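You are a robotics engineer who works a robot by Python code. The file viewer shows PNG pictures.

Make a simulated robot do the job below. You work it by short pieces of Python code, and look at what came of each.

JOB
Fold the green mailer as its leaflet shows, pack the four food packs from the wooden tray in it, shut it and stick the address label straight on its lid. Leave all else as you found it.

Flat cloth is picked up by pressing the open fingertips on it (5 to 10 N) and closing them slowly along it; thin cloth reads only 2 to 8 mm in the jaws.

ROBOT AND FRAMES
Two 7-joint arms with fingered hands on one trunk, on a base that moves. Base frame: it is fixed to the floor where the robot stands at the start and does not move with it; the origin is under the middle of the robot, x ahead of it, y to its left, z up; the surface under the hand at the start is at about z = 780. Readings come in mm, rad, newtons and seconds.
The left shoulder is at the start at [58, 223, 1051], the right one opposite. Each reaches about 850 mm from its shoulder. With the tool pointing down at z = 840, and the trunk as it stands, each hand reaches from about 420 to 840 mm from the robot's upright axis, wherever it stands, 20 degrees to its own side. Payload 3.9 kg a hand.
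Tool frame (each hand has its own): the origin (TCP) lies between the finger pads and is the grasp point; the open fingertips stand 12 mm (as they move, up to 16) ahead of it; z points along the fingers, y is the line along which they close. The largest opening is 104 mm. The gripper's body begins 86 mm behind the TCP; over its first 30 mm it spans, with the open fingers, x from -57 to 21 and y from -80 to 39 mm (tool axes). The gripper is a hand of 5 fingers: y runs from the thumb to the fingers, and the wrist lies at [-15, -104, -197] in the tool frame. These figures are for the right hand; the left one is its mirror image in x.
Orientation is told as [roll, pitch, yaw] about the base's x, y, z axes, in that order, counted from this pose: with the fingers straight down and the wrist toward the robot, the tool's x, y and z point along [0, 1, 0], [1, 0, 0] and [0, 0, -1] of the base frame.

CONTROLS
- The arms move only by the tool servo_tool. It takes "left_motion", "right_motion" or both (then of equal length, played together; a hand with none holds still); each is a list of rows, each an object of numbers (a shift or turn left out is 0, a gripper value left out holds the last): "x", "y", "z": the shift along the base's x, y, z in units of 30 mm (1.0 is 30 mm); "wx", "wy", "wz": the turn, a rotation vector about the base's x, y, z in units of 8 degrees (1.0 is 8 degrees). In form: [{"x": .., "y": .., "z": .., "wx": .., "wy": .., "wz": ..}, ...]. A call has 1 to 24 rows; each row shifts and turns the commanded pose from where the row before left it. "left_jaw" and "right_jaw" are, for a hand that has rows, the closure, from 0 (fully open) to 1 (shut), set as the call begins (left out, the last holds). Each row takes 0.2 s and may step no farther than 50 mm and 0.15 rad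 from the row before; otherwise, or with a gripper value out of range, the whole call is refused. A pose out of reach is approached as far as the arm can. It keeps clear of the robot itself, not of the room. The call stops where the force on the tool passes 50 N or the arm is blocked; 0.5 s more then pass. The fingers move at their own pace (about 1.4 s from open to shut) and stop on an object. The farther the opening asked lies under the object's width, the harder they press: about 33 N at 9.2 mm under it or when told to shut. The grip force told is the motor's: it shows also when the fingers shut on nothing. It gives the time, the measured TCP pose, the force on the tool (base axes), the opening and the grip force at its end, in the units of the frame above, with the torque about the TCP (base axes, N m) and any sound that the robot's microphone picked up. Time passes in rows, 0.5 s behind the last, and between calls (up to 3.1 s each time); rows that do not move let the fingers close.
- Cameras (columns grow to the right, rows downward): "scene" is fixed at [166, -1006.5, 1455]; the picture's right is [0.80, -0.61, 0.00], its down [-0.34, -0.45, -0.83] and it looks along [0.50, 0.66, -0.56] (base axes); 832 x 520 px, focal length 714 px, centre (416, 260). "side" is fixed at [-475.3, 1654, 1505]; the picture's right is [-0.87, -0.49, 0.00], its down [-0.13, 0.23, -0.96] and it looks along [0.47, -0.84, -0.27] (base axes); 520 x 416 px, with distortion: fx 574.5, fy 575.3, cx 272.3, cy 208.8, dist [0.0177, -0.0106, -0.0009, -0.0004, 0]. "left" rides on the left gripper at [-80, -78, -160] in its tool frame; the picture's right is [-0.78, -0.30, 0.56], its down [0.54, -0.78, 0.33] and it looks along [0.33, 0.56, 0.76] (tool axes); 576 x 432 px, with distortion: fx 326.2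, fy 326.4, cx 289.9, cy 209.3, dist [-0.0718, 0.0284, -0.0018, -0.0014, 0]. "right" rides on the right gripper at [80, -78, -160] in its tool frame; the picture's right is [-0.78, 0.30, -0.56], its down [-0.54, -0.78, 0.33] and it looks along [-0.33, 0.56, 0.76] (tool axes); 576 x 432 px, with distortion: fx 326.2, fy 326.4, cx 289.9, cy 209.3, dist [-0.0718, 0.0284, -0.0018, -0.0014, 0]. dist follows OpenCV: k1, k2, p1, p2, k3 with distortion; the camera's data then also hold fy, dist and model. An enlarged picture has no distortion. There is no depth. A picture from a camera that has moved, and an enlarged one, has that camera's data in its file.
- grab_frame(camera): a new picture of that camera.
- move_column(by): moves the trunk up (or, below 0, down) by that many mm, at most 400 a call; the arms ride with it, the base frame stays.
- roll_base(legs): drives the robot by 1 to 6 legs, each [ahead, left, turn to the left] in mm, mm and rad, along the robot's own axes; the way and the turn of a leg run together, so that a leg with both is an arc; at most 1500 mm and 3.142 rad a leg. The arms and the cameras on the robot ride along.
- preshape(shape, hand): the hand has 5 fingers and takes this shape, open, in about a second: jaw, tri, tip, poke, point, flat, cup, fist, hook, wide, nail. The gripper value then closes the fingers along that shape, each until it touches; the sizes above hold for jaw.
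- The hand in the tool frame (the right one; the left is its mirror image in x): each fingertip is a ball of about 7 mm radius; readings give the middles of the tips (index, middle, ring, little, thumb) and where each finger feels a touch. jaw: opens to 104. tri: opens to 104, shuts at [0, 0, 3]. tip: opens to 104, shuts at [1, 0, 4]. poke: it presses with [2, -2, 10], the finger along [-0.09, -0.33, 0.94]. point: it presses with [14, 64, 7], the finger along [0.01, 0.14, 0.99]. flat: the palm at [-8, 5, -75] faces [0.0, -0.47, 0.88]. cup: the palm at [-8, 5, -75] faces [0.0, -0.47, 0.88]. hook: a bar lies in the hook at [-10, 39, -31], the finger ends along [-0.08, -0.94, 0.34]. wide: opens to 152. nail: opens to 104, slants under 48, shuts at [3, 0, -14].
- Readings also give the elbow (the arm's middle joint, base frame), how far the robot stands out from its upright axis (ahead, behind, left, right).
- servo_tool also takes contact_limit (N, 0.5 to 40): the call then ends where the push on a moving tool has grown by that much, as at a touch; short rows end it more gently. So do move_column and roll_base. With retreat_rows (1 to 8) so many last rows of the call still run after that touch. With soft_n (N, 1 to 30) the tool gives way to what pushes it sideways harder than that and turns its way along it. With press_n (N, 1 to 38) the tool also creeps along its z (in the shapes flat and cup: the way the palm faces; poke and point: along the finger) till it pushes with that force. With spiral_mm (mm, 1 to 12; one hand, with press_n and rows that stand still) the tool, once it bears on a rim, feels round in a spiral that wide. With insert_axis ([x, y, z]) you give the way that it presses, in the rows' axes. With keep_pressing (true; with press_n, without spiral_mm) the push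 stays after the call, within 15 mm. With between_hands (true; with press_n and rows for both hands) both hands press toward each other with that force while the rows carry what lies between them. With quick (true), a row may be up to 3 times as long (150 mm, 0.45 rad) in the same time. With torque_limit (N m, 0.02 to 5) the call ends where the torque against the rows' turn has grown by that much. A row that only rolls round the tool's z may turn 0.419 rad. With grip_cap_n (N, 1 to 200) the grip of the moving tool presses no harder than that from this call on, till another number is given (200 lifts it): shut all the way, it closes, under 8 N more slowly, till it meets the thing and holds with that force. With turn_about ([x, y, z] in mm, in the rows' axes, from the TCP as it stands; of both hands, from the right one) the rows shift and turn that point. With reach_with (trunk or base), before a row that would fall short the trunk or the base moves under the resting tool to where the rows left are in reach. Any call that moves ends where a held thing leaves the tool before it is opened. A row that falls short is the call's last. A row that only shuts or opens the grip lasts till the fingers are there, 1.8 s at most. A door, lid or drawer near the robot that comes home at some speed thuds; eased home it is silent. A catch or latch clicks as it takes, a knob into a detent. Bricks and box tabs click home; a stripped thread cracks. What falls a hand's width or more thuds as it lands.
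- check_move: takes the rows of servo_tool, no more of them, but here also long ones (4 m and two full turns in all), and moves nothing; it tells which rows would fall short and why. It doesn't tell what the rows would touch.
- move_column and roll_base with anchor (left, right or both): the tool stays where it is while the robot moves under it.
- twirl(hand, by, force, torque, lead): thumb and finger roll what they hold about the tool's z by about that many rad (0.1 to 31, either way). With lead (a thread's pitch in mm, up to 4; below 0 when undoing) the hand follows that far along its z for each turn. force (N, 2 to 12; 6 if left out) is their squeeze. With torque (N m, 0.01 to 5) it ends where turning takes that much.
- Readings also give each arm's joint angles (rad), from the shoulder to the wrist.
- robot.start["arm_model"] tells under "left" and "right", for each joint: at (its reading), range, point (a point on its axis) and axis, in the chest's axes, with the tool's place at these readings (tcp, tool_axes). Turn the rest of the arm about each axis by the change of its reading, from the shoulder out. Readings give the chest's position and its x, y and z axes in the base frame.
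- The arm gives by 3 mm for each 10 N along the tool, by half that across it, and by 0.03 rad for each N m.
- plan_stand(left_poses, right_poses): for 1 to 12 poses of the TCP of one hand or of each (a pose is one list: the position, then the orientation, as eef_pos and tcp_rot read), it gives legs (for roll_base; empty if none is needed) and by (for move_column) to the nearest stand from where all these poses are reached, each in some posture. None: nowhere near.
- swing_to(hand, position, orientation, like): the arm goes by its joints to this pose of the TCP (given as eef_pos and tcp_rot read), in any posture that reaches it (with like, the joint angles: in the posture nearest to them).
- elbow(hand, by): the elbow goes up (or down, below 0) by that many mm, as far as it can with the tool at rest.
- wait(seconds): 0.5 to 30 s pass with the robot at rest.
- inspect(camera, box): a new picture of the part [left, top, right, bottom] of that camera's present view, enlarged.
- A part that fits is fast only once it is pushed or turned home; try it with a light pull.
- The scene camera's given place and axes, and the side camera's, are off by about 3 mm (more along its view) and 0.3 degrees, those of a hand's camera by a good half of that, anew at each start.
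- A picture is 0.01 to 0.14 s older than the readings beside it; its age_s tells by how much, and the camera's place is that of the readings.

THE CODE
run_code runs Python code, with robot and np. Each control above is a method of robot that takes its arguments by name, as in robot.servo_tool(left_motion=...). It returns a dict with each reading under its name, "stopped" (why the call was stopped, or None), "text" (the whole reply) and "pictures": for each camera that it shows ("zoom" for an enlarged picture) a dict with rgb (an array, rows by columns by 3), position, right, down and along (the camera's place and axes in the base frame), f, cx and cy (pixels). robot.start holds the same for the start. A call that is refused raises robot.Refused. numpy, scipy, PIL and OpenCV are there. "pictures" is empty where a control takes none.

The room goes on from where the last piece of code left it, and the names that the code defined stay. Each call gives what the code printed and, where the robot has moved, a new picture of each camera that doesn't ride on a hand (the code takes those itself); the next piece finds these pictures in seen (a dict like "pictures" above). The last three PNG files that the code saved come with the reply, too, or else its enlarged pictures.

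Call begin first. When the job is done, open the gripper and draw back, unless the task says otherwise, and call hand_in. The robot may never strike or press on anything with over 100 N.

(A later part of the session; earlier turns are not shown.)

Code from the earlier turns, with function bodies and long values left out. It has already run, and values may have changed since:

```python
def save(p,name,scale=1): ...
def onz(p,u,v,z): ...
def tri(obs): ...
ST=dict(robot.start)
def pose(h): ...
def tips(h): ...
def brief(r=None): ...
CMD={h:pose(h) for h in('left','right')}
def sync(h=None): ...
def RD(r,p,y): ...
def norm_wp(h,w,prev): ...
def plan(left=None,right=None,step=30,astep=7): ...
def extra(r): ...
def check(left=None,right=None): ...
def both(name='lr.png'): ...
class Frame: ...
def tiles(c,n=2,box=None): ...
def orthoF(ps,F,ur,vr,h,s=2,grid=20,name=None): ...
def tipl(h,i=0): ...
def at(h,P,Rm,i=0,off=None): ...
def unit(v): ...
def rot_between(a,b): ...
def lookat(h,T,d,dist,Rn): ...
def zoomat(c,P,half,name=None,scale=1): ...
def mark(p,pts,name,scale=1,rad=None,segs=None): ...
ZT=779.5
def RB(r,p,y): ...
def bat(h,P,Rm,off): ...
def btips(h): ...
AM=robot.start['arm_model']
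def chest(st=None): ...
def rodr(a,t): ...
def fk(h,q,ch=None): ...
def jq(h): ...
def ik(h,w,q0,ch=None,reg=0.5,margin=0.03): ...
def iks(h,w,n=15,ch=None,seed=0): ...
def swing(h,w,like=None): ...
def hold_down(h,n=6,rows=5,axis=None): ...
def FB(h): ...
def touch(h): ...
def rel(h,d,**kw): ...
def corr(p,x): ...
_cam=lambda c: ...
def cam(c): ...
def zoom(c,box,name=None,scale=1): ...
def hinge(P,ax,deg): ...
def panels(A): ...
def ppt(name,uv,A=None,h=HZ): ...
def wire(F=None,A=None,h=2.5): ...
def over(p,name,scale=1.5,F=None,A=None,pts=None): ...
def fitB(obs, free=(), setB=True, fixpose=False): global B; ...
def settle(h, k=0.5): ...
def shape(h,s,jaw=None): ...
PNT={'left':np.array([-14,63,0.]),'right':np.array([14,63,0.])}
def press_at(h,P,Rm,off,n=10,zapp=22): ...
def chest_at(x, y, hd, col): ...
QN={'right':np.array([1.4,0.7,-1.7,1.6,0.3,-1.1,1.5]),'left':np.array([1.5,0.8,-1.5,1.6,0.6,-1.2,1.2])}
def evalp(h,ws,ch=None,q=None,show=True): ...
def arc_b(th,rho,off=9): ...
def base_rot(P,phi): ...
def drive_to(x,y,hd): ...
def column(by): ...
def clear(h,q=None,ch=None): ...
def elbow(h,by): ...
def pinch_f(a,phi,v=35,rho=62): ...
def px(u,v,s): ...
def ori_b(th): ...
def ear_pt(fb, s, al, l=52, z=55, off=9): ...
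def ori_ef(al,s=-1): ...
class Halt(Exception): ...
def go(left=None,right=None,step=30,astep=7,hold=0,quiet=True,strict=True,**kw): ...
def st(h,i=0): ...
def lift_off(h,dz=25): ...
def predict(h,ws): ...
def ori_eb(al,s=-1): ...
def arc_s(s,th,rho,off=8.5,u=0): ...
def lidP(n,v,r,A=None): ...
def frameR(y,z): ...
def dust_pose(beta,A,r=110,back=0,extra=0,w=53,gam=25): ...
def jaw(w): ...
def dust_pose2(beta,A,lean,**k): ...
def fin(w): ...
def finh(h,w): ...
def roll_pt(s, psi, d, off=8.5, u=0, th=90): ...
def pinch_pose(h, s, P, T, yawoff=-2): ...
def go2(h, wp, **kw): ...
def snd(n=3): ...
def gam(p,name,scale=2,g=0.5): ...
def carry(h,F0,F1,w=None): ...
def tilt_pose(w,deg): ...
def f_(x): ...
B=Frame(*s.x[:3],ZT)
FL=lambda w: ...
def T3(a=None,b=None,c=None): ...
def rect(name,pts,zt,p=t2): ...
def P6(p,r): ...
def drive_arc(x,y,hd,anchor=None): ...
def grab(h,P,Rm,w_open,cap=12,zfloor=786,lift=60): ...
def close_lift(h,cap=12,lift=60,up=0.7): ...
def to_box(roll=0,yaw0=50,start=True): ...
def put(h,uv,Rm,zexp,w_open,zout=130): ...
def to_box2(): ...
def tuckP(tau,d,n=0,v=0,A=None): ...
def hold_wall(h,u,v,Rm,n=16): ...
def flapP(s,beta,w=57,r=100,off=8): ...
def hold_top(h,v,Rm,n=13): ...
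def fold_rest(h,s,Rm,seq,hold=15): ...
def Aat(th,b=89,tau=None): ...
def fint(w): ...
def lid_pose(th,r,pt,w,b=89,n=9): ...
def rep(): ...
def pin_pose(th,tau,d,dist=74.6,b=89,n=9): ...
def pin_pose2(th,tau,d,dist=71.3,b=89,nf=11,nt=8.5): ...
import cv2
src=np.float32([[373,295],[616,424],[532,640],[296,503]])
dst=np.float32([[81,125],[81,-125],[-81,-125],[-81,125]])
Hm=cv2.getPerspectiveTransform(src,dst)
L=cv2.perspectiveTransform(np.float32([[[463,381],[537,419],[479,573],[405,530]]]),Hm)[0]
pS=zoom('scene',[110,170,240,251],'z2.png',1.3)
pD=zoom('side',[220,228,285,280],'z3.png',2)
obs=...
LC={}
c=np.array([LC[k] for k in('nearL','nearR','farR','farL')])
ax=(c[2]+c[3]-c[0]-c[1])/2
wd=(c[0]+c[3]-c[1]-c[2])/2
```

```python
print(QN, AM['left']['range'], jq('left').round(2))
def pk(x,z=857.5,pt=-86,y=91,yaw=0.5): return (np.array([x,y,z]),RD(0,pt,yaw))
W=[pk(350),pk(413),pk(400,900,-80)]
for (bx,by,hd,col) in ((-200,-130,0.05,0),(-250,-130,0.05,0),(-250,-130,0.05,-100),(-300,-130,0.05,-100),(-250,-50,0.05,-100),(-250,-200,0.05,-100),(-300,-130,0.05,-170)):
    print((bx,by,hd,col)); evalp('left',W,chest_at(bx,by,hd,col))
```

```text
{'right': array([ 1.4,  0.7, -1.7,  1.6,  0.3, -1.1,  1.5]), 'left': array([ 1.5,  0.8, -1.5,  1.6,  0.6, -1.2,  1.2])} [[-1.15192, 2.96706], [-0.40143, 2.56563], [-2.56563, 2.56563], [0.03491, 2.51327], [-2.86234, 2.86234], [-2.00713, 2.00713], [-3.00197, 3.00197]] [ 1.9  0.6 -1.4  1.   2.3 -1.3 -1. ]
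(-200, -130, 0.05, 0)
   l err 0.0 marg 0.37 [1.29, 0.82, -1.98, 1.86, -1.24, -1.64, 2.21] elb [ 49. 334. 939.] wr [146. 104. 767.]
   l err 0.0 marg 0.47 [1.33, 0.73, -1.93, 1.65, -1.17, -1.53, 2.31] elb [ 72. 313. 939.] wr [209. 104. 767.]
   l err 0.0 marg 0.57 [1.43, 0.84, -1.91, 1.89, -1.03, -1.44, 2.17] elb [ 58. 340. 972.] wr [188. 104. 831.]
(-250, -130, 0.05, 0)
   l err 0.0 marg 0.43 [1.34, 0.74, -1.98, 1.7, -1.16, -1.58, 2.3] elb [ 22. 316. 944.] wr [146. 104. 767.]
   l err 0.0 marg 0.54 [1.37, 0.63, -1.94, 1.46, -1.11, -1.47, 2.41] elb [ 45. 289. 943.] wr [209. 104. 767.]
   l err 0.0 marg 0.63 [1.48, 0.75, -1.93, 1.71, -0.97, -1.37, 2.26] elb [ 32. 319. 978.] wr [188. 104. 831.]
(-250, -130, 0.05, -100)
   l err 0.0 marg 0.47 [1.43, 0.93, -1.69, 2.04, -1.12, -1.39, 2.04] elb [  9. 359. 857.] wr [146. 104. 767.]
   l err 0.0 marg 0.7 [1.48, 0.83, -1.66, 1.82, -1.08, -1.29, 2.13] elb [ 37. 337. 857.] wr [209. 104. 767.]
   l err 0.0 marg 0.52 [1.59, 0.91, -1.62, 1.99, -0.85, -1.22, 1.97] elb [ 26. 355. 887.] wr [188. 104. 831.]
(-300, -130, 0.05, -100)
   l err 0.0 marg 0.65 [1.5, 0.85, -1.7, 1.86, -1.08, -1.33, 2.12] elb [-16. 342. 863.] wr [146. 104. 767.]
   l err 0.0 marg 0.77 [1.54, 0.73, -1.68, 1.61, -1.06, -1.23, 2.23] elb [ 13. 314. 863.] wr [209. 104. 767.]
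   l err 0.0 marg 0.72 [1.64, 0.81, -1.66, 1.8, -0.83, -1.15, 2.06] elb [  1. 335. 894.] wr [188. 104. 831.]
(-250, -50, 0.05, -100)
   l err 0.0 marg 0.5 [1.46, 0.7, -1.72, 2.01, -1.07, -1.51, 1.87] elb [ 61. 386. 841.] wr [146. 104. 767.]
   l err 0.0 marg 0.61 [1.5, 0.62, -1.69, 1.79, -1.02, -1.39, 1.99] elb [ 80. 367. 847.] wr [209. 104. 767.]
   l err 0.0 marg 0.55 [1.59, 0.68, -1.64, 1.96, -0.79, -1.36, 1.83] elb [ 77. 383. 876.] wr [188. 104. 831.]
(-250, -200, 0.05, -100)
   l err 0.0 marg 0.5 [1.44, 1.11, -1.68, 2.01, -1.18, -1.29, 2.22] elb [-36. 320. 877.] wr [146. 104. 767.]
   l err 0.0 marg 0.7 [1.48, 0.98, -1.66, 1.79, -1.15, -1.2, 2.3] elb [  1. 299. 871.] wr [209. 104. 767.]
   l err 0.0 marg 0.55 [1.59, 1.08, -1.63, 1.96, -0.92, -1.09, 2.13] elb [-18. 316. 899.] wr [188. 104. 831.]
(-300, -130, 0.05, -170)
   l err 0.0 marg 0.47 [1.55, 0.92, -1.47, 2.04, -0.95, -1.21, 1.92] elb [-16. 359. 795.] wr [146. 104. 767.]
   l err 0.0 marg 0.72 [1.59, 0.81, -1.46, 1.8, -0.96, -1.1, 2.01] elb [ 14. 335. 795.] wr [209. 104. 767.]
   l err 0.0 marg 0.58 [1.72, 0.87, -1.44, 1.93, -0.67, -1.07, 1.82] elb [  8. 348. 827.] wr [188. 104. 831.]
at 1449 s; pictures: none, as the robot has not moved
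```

```python
WL=[(B.w([-45,-20,180]),RB(0,-80,0)),(B.w([-42,-20,115]),RB(0,-68,0)),(B.w([-100,-20,115]),RB(0,-68,0))]
RPR=RB(0,-15,50)
WR=[bat('right',[45,-20,150],RPR,PNT['right']),bat('right',[45,-20,87],RPR,PNT['right']),bat('right',[-45,-20,87],RPR,PNT['right'])]
for (bx,by,hd,col) in ((-100,-400,0.05,0),(-130,-500,0.05,0),(-130,-560,0.05,0),(-100,-560,0.05,0),(-160,-560,0.05,0)):
    print((bx,by,hd,col)); evalp('left',WL,chest_at(bx,by,hd,col)); evalp('right',WR,chest_at(bx,by,hd,col))
```

```text
(-100, -400, 0.05, 0)
   l err 0.0 marg 0.32 [1.51, 0.01, -1.83, 1.57, -0.69, -1.68, 1.8] elb [ 269. -174.  972.] wr [ 290. -465.  891.]
   l err 0.0 marg 0.38 [1.44, 0.01, -1.81, 1.55, -0.56, -1.63, 1.8] elb [ 263. -172.  948.] wr [ 283. -465.  871.]
   l err 0.0 marg 0.21 [1.41, 0.01, -1.84, 1.73, -0.6, -1.79, 1.72] elb [ 260. -172.  940.] wr [ 225. -465.  871.]
   r err 0.0 marg 0.99 [1.44, 0.73, -0.99, 1.4, 1.52, -1.02, -0.29] elb [ 230. -811.  986.] wr [ 478. -662. 1077.]
   r err 0.0 marg 1.1 [1.32, 0.73, -1.01, 1.4, 1.5, -0.91, -0.35] elb [ 221. -812.  958.] wr [ 478. -662. 1014.]
   r err 0.0 marg 0.69 [1.22, 0.94, -1.0, 1.82, 1.38, -0.87, -0.08] elb [ 169. -864.  958.] wr [ 388. -662. 1014.]
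(-130, -500, 0.05, 0)
   l err 0.0 marg 0.48 [1.48, 0.3, -1.76, 1.7, -0.78, -1.53, 1.85] elb [ 223. -178.  964.] wr [ 290. -465.  891.]
   l err 0.0 marg 0.53 [1.42, 0.3, -1.76, 1.69, -0.64, -1.48, 1.83] elb [ 218. -179.  947.] wr [ 283. -465.  871.]
   l err 0.0 marg 0.37 [1.39, 0.33, -1.79, 1.89, -0.68, -1.63, 1.75] elb [ 211. -169.  937.] wr [ 225. -465.  871.]
   r err 0.0 marg 0.87 [1.52, 0.47, -1.07, 1.23, 1.4, -0.97, -0.19] elb [ 244. -836.  995.] wr [ 478. -662. 1077.]
   r err 0.0 marg 0.88 [1.41, 0.48, -1.1, 1.22, 1.37, -0.87, -0.23] elb [ 236. -838.  964.] wr [ 478. -662. 1014.]
   r err 0.0 marg 0.83 [1.32, 0.66, -1.09, 1.68, 1.18, -0.9, 0.1] elb [ 202. -892.  949.] wr [ 388. -662. 1014.]
(-130, -560, 0.05, 0)
   l err 0.0 marg 0.55 [1.45, 0.48, -1.72, 1.8, -0.84, -1.45, 1.87] elb [ 199. -184.  961.] wr [ 290. -465.  891.]
   l err 0.0 marg 0.6 [1.4, 0.48, -1.73, 1.79, -0.69, -1.4, 1.86] elb [ 195. -185.  947.] wr [ 283. -465.  871.]
   l err 0.0 marg 0.46 [1.36, 0.52, -1.76, 1.99, -0.73, -1.55, 1.78] elb [ 184. -172.  938.] wr [ 225. -465.  871.]
   r err 0.0 marg 0.75 [1.56, 0.35, -1.13, 1.17, 1.34, -0.94, -0.1] elb [ 258. -856. 1002.] wr [ 478. -662. 1077.]
   r err 0.0 marg 0.75 [1.46, 0.35, -1.16, 1.16, 1.3, -0.84, -0.13] elb [ 251. -858.  970.] wr [ 478. -662. 1014.]
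   r err 0.0 marg 0.88 [1.36, 0.52, -1.15, 1.63, 1.07, -0.91, 0.23] elb [ 226. -910.  950.] wr [ 388. -662. 1014.]
(-100, -560, 0.05, 0)
   l err 0.0 marg 0.5 [1.42, 0.51, -1.72, 1.91, -0.86, -1.51, 1.81] elb [ 223. -176.  954.] wr [ 290. -465.  891.]
   l err 0.0 marg 0.54 [1.37, 0.51, -1.73, 1.9, -0.71, -1.47, 1.81] elb [ 218. -177.  939.] wr [ 283. -465.  871.]
   l err 0.0 marg 0.4 [1.32, 0.54, -1.76, 2.08, -0.77, -1.61, 1.72] elb [ 208. -168.  929.] wr [ 225. -465.  871.]
   r err 0.0 marg 0.83 [1.57, 0.43, -1.21, 1.34, 1.32, -0.91, 0.04] elb [ 281. -882. 1007.] wr [ 478. -662. 1077.]
   r err 0.0 marg 0.83 [1.47, 0.43, -1.24, 1.34, 1.26, -0.81, 0.03] elb [ 275. -883.  976.] wr [ 478. -662. 1014.]
   r err 0.0 marg 0.75 [1.39, 0.58, -1.23, 1.76, 1.02, -0.9, 0.36] elb [ 251. -927.  960.] wr [ 388. -662. 1014.]
(-160, -560, 0.05, 0)
   l err 0.0 marg 0.61 [1.48, 0.45, -1.73, 1.68, -0.82, -1.4, 1.94] elb [ 177. -194.  967.] wr [ 290. -465.  891.]
   l err 0.0 marg 0.67 [1.43, 0.45, -1.73, 1.68, -0.66, -1.34, 1.91] elb [ 173. -195.  954.] wr [ 283. -465.  871.]
   l err 0.0 marg 0.52 [1.4, 0.5, -1.76, 1.89, -0.7, -1.48, 1.83] elb [ 161. -178.  947.] wr [ 225. -465.  871.]
   r err 0.0 marg 0.65 [1.56, 0.25, -1.05, 0.96, 1.35, -0.96, -0.26] elb [ 234. -826. 1003.] wr [ 478. -662. 1077.]
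   r err 0.0 marg 0.65 [1.46, 0.25, -1.07, 0.96, 1.33, -0.86, -0.3] elb [ 227. -827.  970.] wr [ 478. -662. 1014.]
   r err 0.0 marg 0.85 [1.34, 0.45, -1.07, 1.49, 1.1, -0.93, 0.09] elb [ 202. -890.  942.] wr [ 388. -662. 1014.]
at 1449 s; pictures: none, as the robot has not moved
```

```python
go(left=(CMD['left'][0]+[-30,0,60],CMD['left'][1]),right=(CMD['right'][0]+[-30,0,50],CMD['right'][1]),step=25)
drive_arc(-280,-170,0.05)
brief(); print(clear('left'))
shape('left','tri',jaw=jaw(40))
W0=(np.array([280,91,1030.]),RD(0,-70,0.5))
q,e=ik('left',W0,np.array([1.5,0.75,-1.8,1.7,-1.0,-1.3,2.2]),reg=3); q,e=ik('left',W0,q); print(q.round(2),e,fk('left',q)[2][[3,5]].round())
print(check(left=W0))
```

```text
base [-285.5, -166.0, 0.048] None 
   R [ 270. -338.  997.] elb [34.1, -606.1, 1048.2] {'label': 503, 'table': 937, 'leaflet': 666, 'wall': 496}
L p=[ 315.9  -17.3 1034.1] rpy=[  0.2 -12.  -78. ] F=[ 0.1  0.5 -0.1] w=96.1 g=0.2 elb=[  29.  240. 1116.]
R p=[ 270.  -337.6  997.1] rpy=[ 0.1 -5.   0. ] F=[-0.7 -0.1 -0.3] w=56.4 g=0.1 elb=[  34. -606. 1048.]
t=1453.2 stopped=None
{'label': 298, 'table': 366, 'leaflet': 492, 'wall': 1189}
left tri 38.2 [[-7.9, 26.8, 3.4], [9.1, 27.1, 4.1], [25.1, -6.8, -55.0], [36.2, -7.2, -62.3], [0.2, -28.2, 3.1]]
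[ 1.7  1.2 -1.8  2.3 -0.5 -1.2  1.9] 1.0907685367915891e-06 [[ -99.  359. 1047.]
 [  59.  104.  999.]]
every row is in reach
left fingertips at the last pose, as now bent (base frame): [[292.0, 83.0, 1054.0], [292.0, 100.0, 1054.0], [225.0, 115.0, 1042.0], [218.0, 126.0, 1044.0], [273.0, 90.0, 1003.0]]
at 1457 s; pictures: scene, side
```

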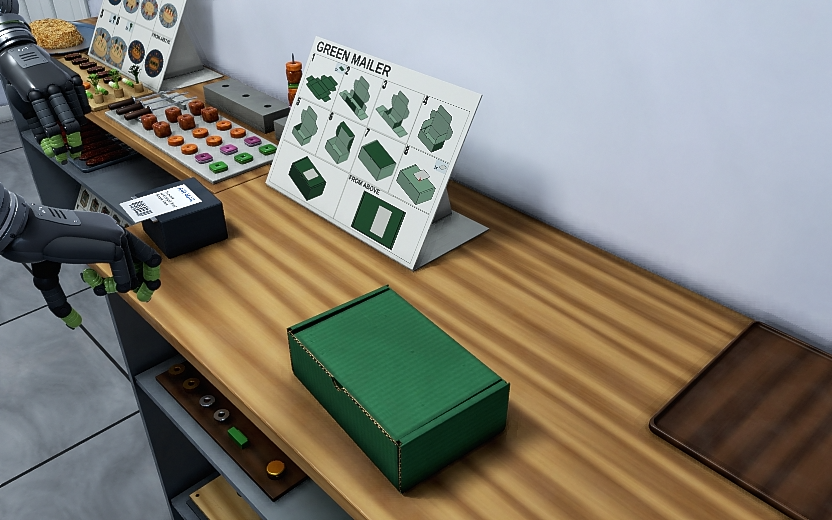

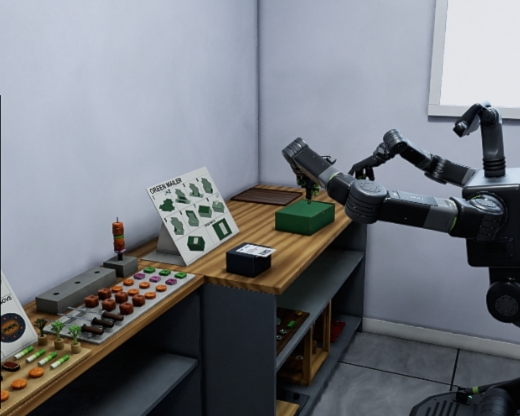

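```python
W0=(np.array([340,91,1010.]),RD(0,-65,0.5))
go(left=[(np.array([330,40,1030.]),RD(0,-25,-20)),W0],step=25,astep=6); brief(); print(jq('left').round(2),clear('left'))
predict('left',[pk(340,940,-80),pk(350),pk(413)])
pL=cam('left'); mark(pL,[LC[k] for k in LC],'o1.png',1.8)
```

```text
L p=[ 339.5   90.2 1011.1] rpy=[ -0.2 -65.1   0.8] F=[ 0.6  0.7 -0.3] w=38.2 g=0.1 elb=[ -70.  344. 1025.]
R p=[ 269.7 -337.2  997.4] rpy=[ 0.1 -5.   0. ] F=[-0.8 -0.1  0.1] w=56.4 g=0.2 elb=[  38. -602. 1047.]
t=1460.9 stopped=None
[ 1.6  1.1 -1.6  2.1 -0.4 -1.   1.8] {'label': 251, 'table': 937, 'leaflet': 558, 'wall': 1189}
   l err 0.0 marg 0.62 elb [-53. 325. 972.] wr [128. 104. 871.] {'label': 206, 'table': 937, 'leaflet': 513, 'wall': 1189}
   l err 0.0 marg 0.61 elb [-32. 291. 926.] wr [146. 104. 767.] {'label': 187, 'table': 937, 'leaflet': 490, 'wall': 1189}
   l err 0.0 marg 0.49 elb [ -1. 258. 923.] wr [209. 104. 767.] {'label': 124, 'table': 937, 'leaflet': 427, 'wall': 1181}
at 1461 s; pictures: scene, side, o1.png
```

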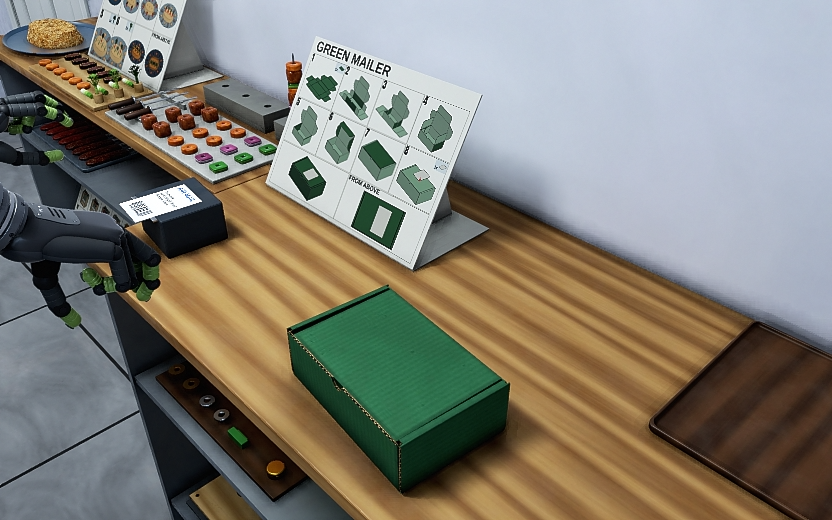

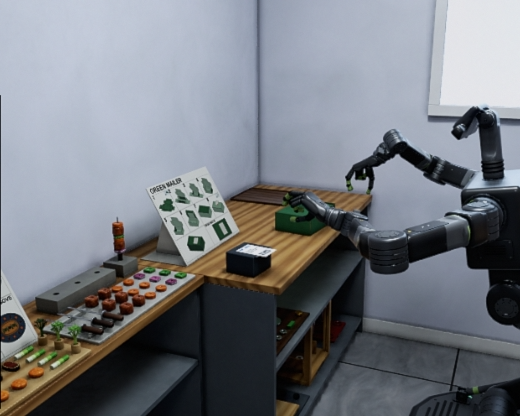

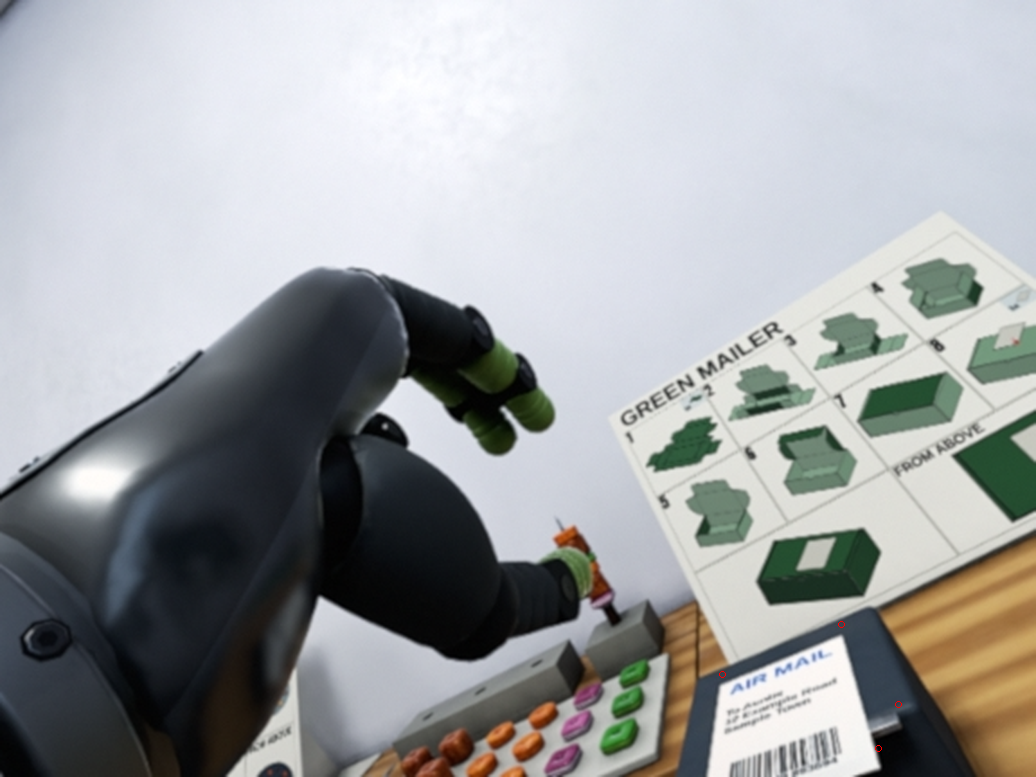

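```python
V1=pL
go(left=pk(345,975,-62,y=140,yaw=-12),step=20,astep=5); V2=cam('left'); mark(V2,[LC[k] for k in LC],'o1.png',1.8)
go(left=[pk(345,930,-78),pk(372,858,-86)],step=20,astep=5); V3=cam('left'); mark(V3,[LC[k] for k in LC],'o2.png',1.8)
brief(); print(tips('left').round(1),clear('left'))
p3=zoomat('side',[400,91,850],28); mark(p3,list(tips('left')[[0,1,4]])+[LC[k] for k in LC],'o3.png',2)
```

```text
L p=[370.5  90.3 859.2] rpy=[  2.5 -86.   -2.1] F=[ 0.2  0.  -0.4] w=38.2 g=0.0 elb=[-34. 285. 916.]
R p=[ 268.8 -338.4  996.7] rpy=[ 0.1 -5.   0. ] F=[-0.1  0.4  0.3] w=56.4 g=0.1 elb=[  38. -602. 1047.]
t=1464.5 stopped=None
[[375.8  82.4 885.7]
 [376.4  99.4 886. ]
 [315.  115.1 856.3]
 [307.6 126.1 856.5]
 [371.6  90.6 830.9]] {'label': 169, 'table': 937, 'leaflet': 471, 'wall': 1187}
at 1464 s; pictures: scene, side, o1.png, o2.png, o3.png
```

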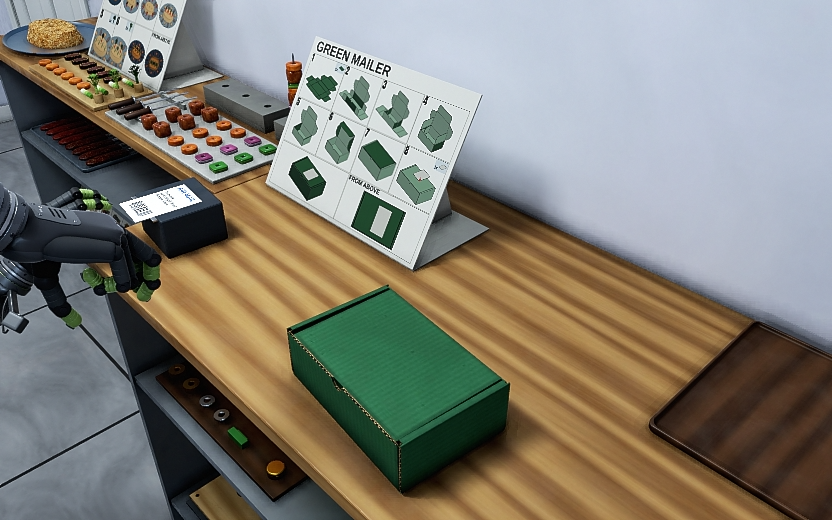

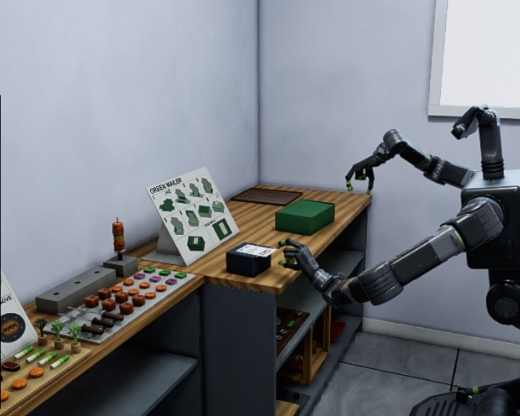

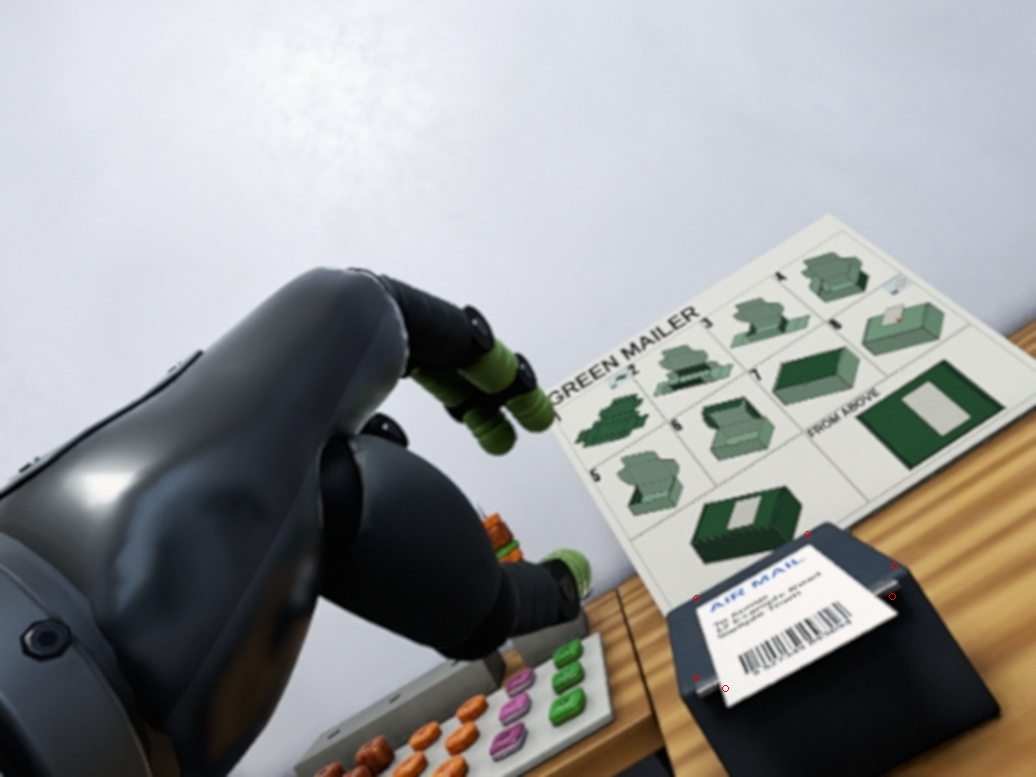

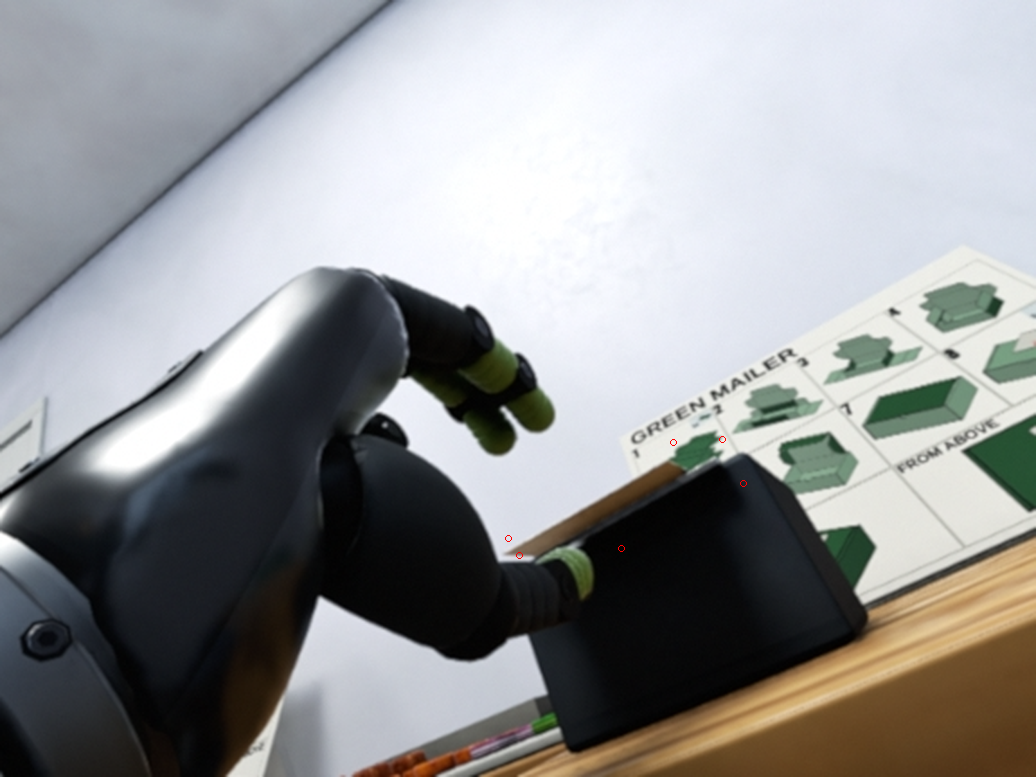

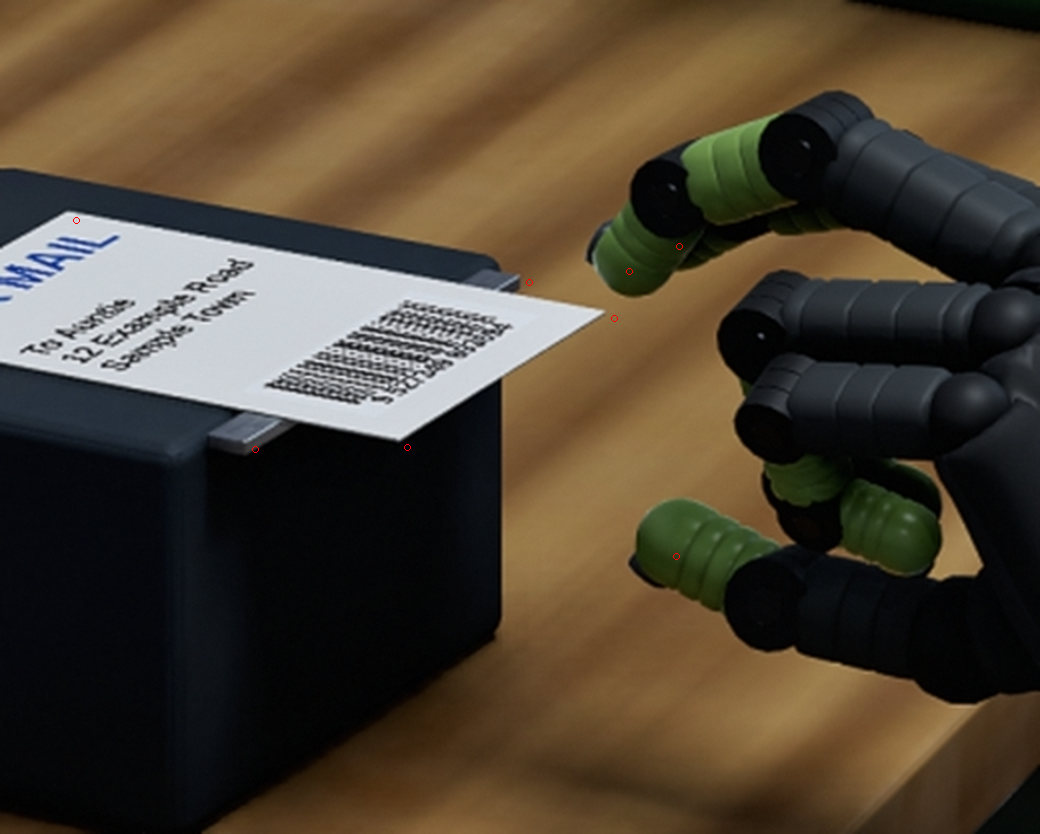

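```python
O={'farL':[(V1,722,683),(V2,697,608)],'farR':[(V1,842,636),(V2,808,545)],'nearR':[(V1,878,770),(V2,896,614),(V3,672,462)],'nearL':[(V2,728,707),(V3,505,553)]}
for k,o in O.items():
    X,e=tri([(p,*px(u,v,1.8)) for p,u,v in o]); print(k,X.round(1),np.round(e,1),'fixed',LC[k].round(1))
z=zoom('left',[235,190,415,350]); mark(z,list(tips('left')[[0,1,4]]),'o1.png',1.8,rad=7)
z2=zoomat('scene',[400,91,855],45); mark(z2,list(tips('left')[[0,1,4]])+[LC[k] for k in LC],'o2.png',1.3)
```

```text
farL [518.5 132.4 853. ] [0.3 0.3] fixed [518.4 129.7 857.7]
farR [517.5  57.  852.8] [0.1 0.1] fixed [519.   53.7 857.8]
nearR [403.7  56.1 851.7] [0.8 0.7 0.3] fixed [405.3  52.5 857.9]
nearL [402.  131.7 852.3] [0.4 0.4] fixed [404.4 129.1 857.8]
at 1464 s; pictures: o1.png, o2.png
```

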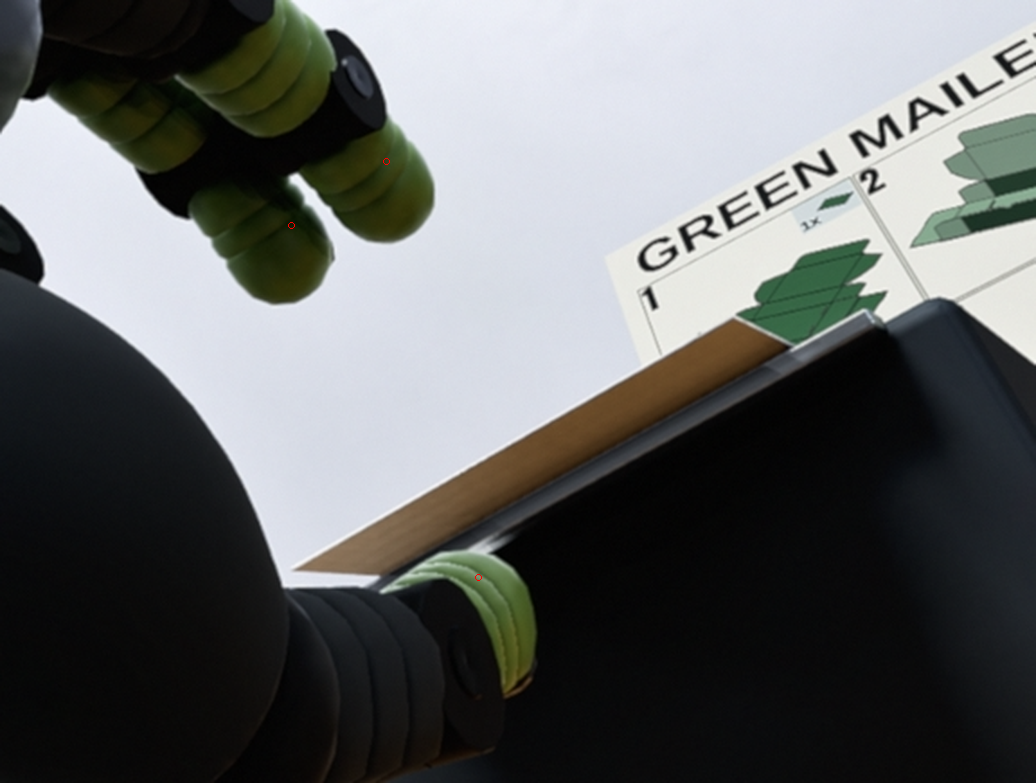

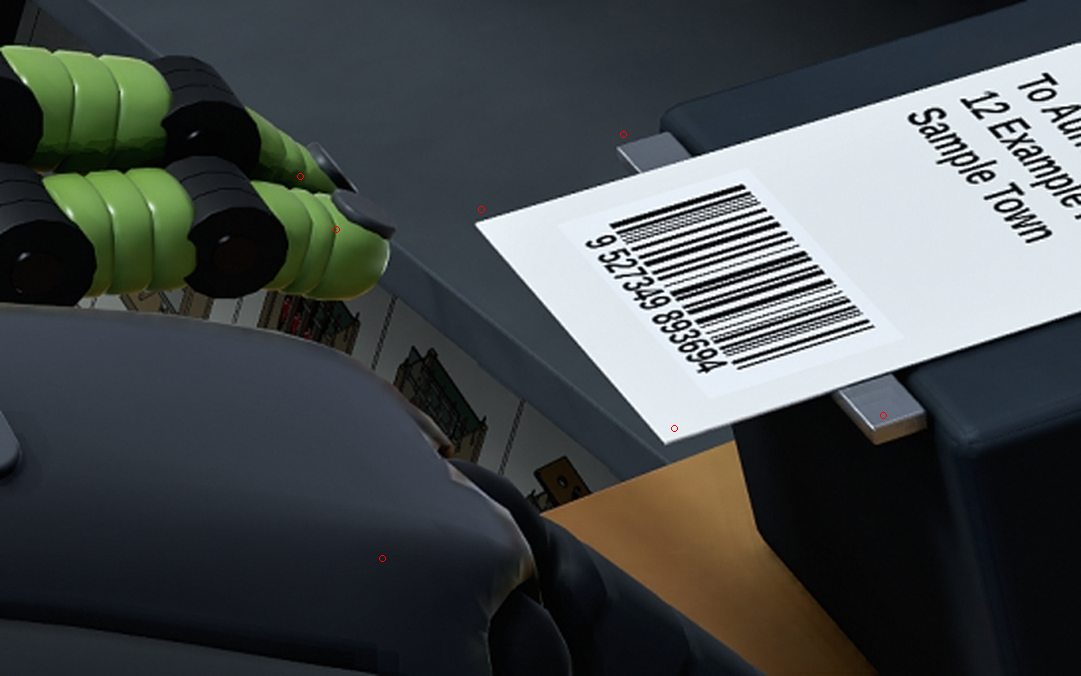

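```python
go(left=pk(395,856.3,-87,y=92),step=8,astep=3,left_jaw=jaw(24),hold=2)
r=go2('left',pk(413,856.3,-87,y=92),step=4,contact_limit=3); brief(); print(tips('left').round(1),touch('left'))
z=zoom('left',[235,190,415,350]); mark(z,list(tips('left')[[0,1,4]]),'o1.png',1.8,rad=7)
p3=zoomat('side',[420,91,850],28); save(p3,'o3.png',2)
```

```text
L p=[412.4  91.5 856.9] rpy=[ -3.4 -87.    4. ] F=[-0.1  0.  -0.4] w=23.6 g=0.1 elb=[-14. 259. 904.]
R p=[ 269.2 -340.1  997.4] rpy=[ 0.1 -5.   0. ] F=[-0.9  1.1 -0.5] w=56.4 g=0.1 elb=[  38. -602. 1047.]
t=1467.1 stopped=None
[[417.4  81.8 876.4]
 [417.7 101.  876.3]
 [356.9 116.  852.9]
 [350.4 127.9 851.8]
 [414.   92.1 836.6]]
at 1467 s; pictures: scene, side, o1.png, o3.png
```

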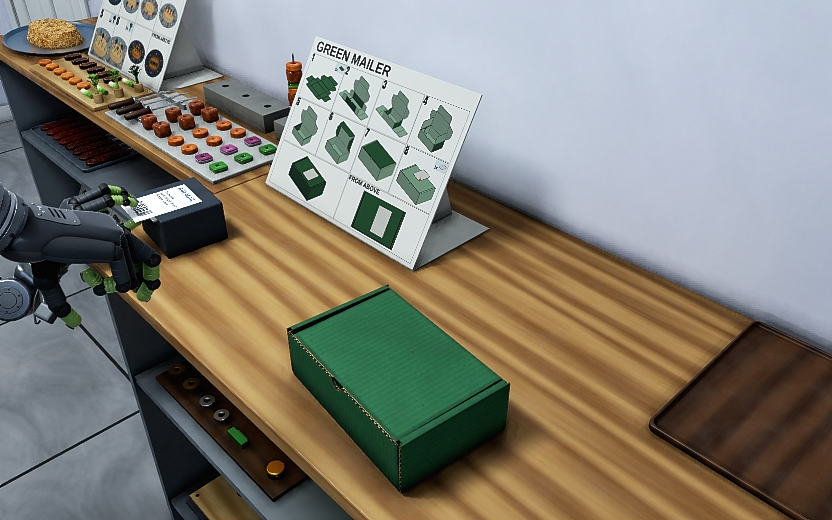

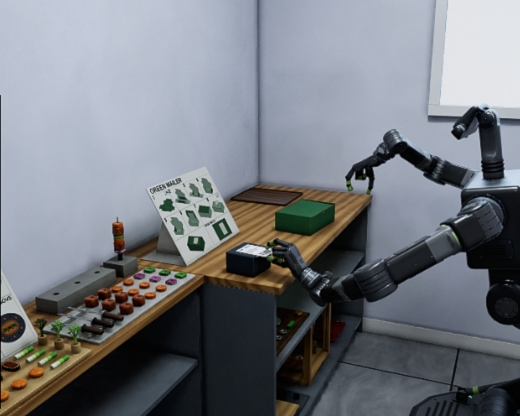

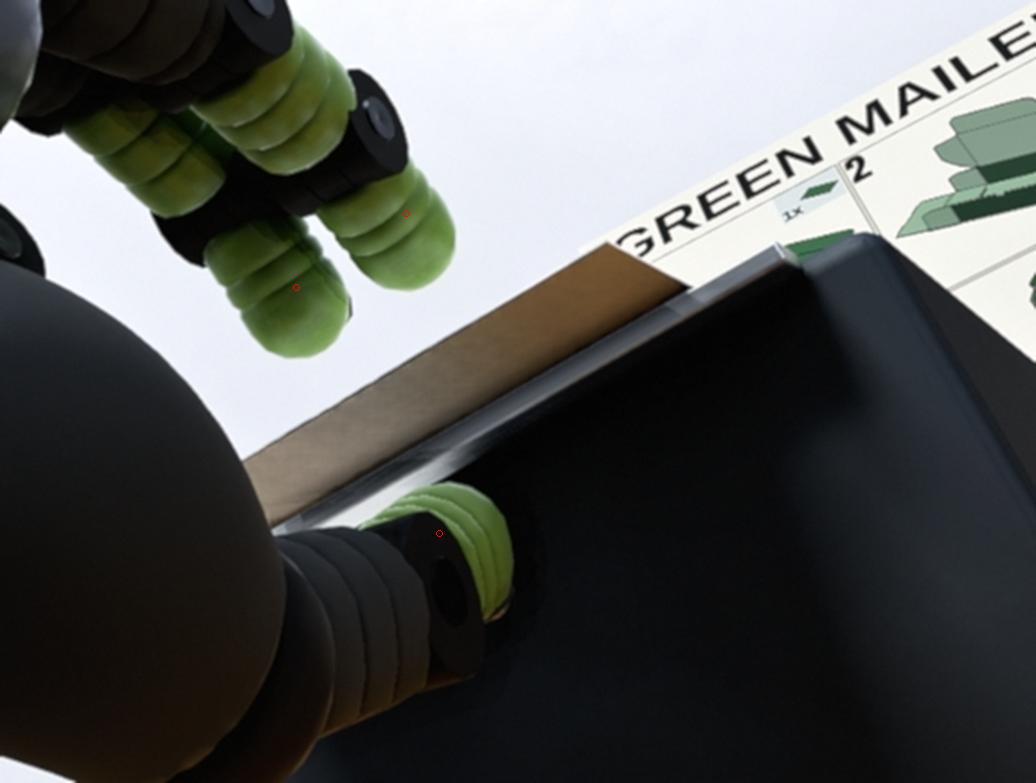

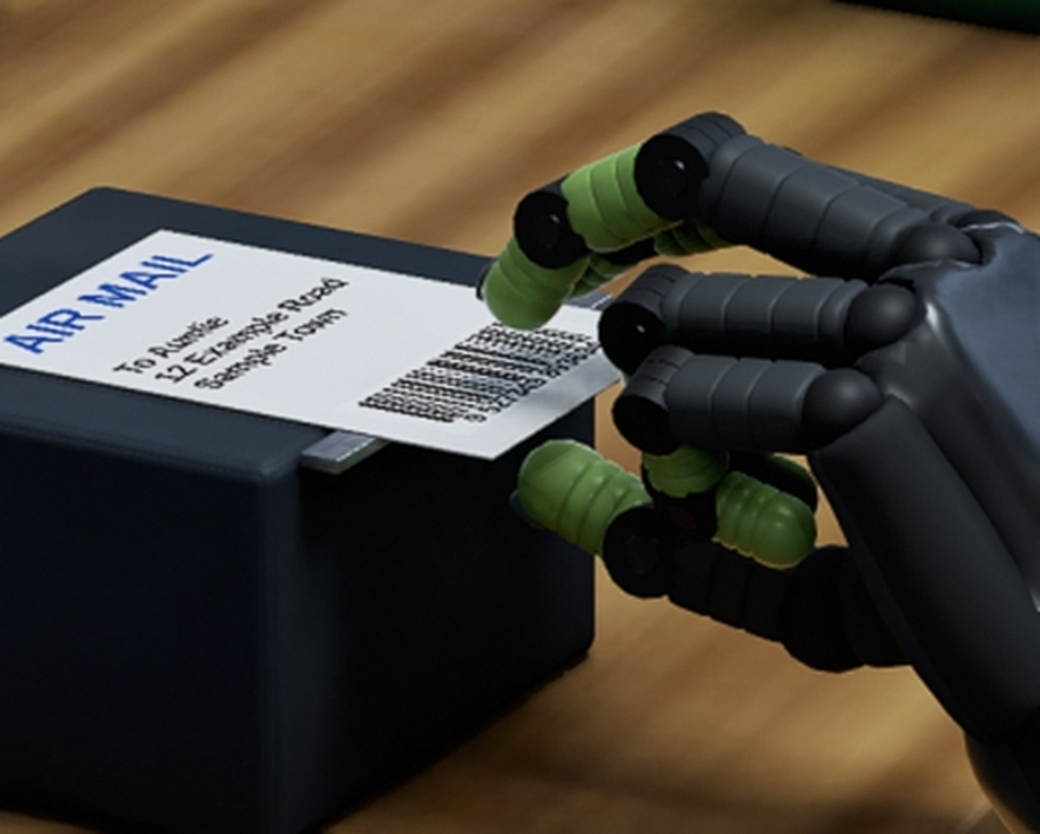

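```python
r=go2('left',pk(414,856.3,-88,y=92),hold=2,left_jaw=jaw(10),grip_cap_n=6); print(tips('left')[[0,1,4]].round(1),touch('left'))
r=go2('left',CMD['left'],hold=7,left_jaw=1.0,grip_cap_n=6); brief(); print(ST['left_fingertips'],tips('left')[[0,1,4]].round(1),touch('left'),extra(r))
z=zoom('left',[235,190,415,350]); save(z,'o1.png',1.8)
p3=zoomat('side',[440,91,850],30); save(p3,'o3.png',2)
z2=zoomat('scene',[450,91,855],65); save(z2,'o2.png',1.3)
```

```text
[[416.4  84.8 866.3]
 [416.3 101.4 868.3]
 [415.5  93.2 845.8]] 
L p=[413.7  91.7 856.7] rpy=[ -0.6 -88.1   1. ] F=[ 1.  -1.7  0.2] w=0.7 g=6.2 elb=[-10. 253. 906.]
R p=[ 269.3 -340.3  997.4] rpy=[ 0.1 -5.   0. ] F=[-1.1  0.4 -0.3] w=56.4 g=0.0 elb=[  39. -600. 1047.]
t=1470.6 stopped=None
[[-9.0, 5.5, 3.8], [8.7, 4.5, 3.7], [25.2, -6.0, -65.5], [36.8, -7.4, -70.3], [0.0, -7.6, 2.1]] [[417.7  82.7 862.1]
 [417.5 100.4 861.1]
 [415.5  91.7 849. ]] [[-8.9, -1.1, 3.5], [8.7, -0.5, 4.1], -, -, [-0.1, -2.0, 2.7]] left_mean force: [0.48, -0.3, 0.22]
left_touch: [[-8.9, -1.1, 3.5], [8.7, -0.5, 4.1], -, -, [-0.1, -2.0, 2.7]]
right_mean force: [0.12, -0.15, 0.09]
at 1471 s; pictures: scene, side, o1.png, o3.png, o2.png
```

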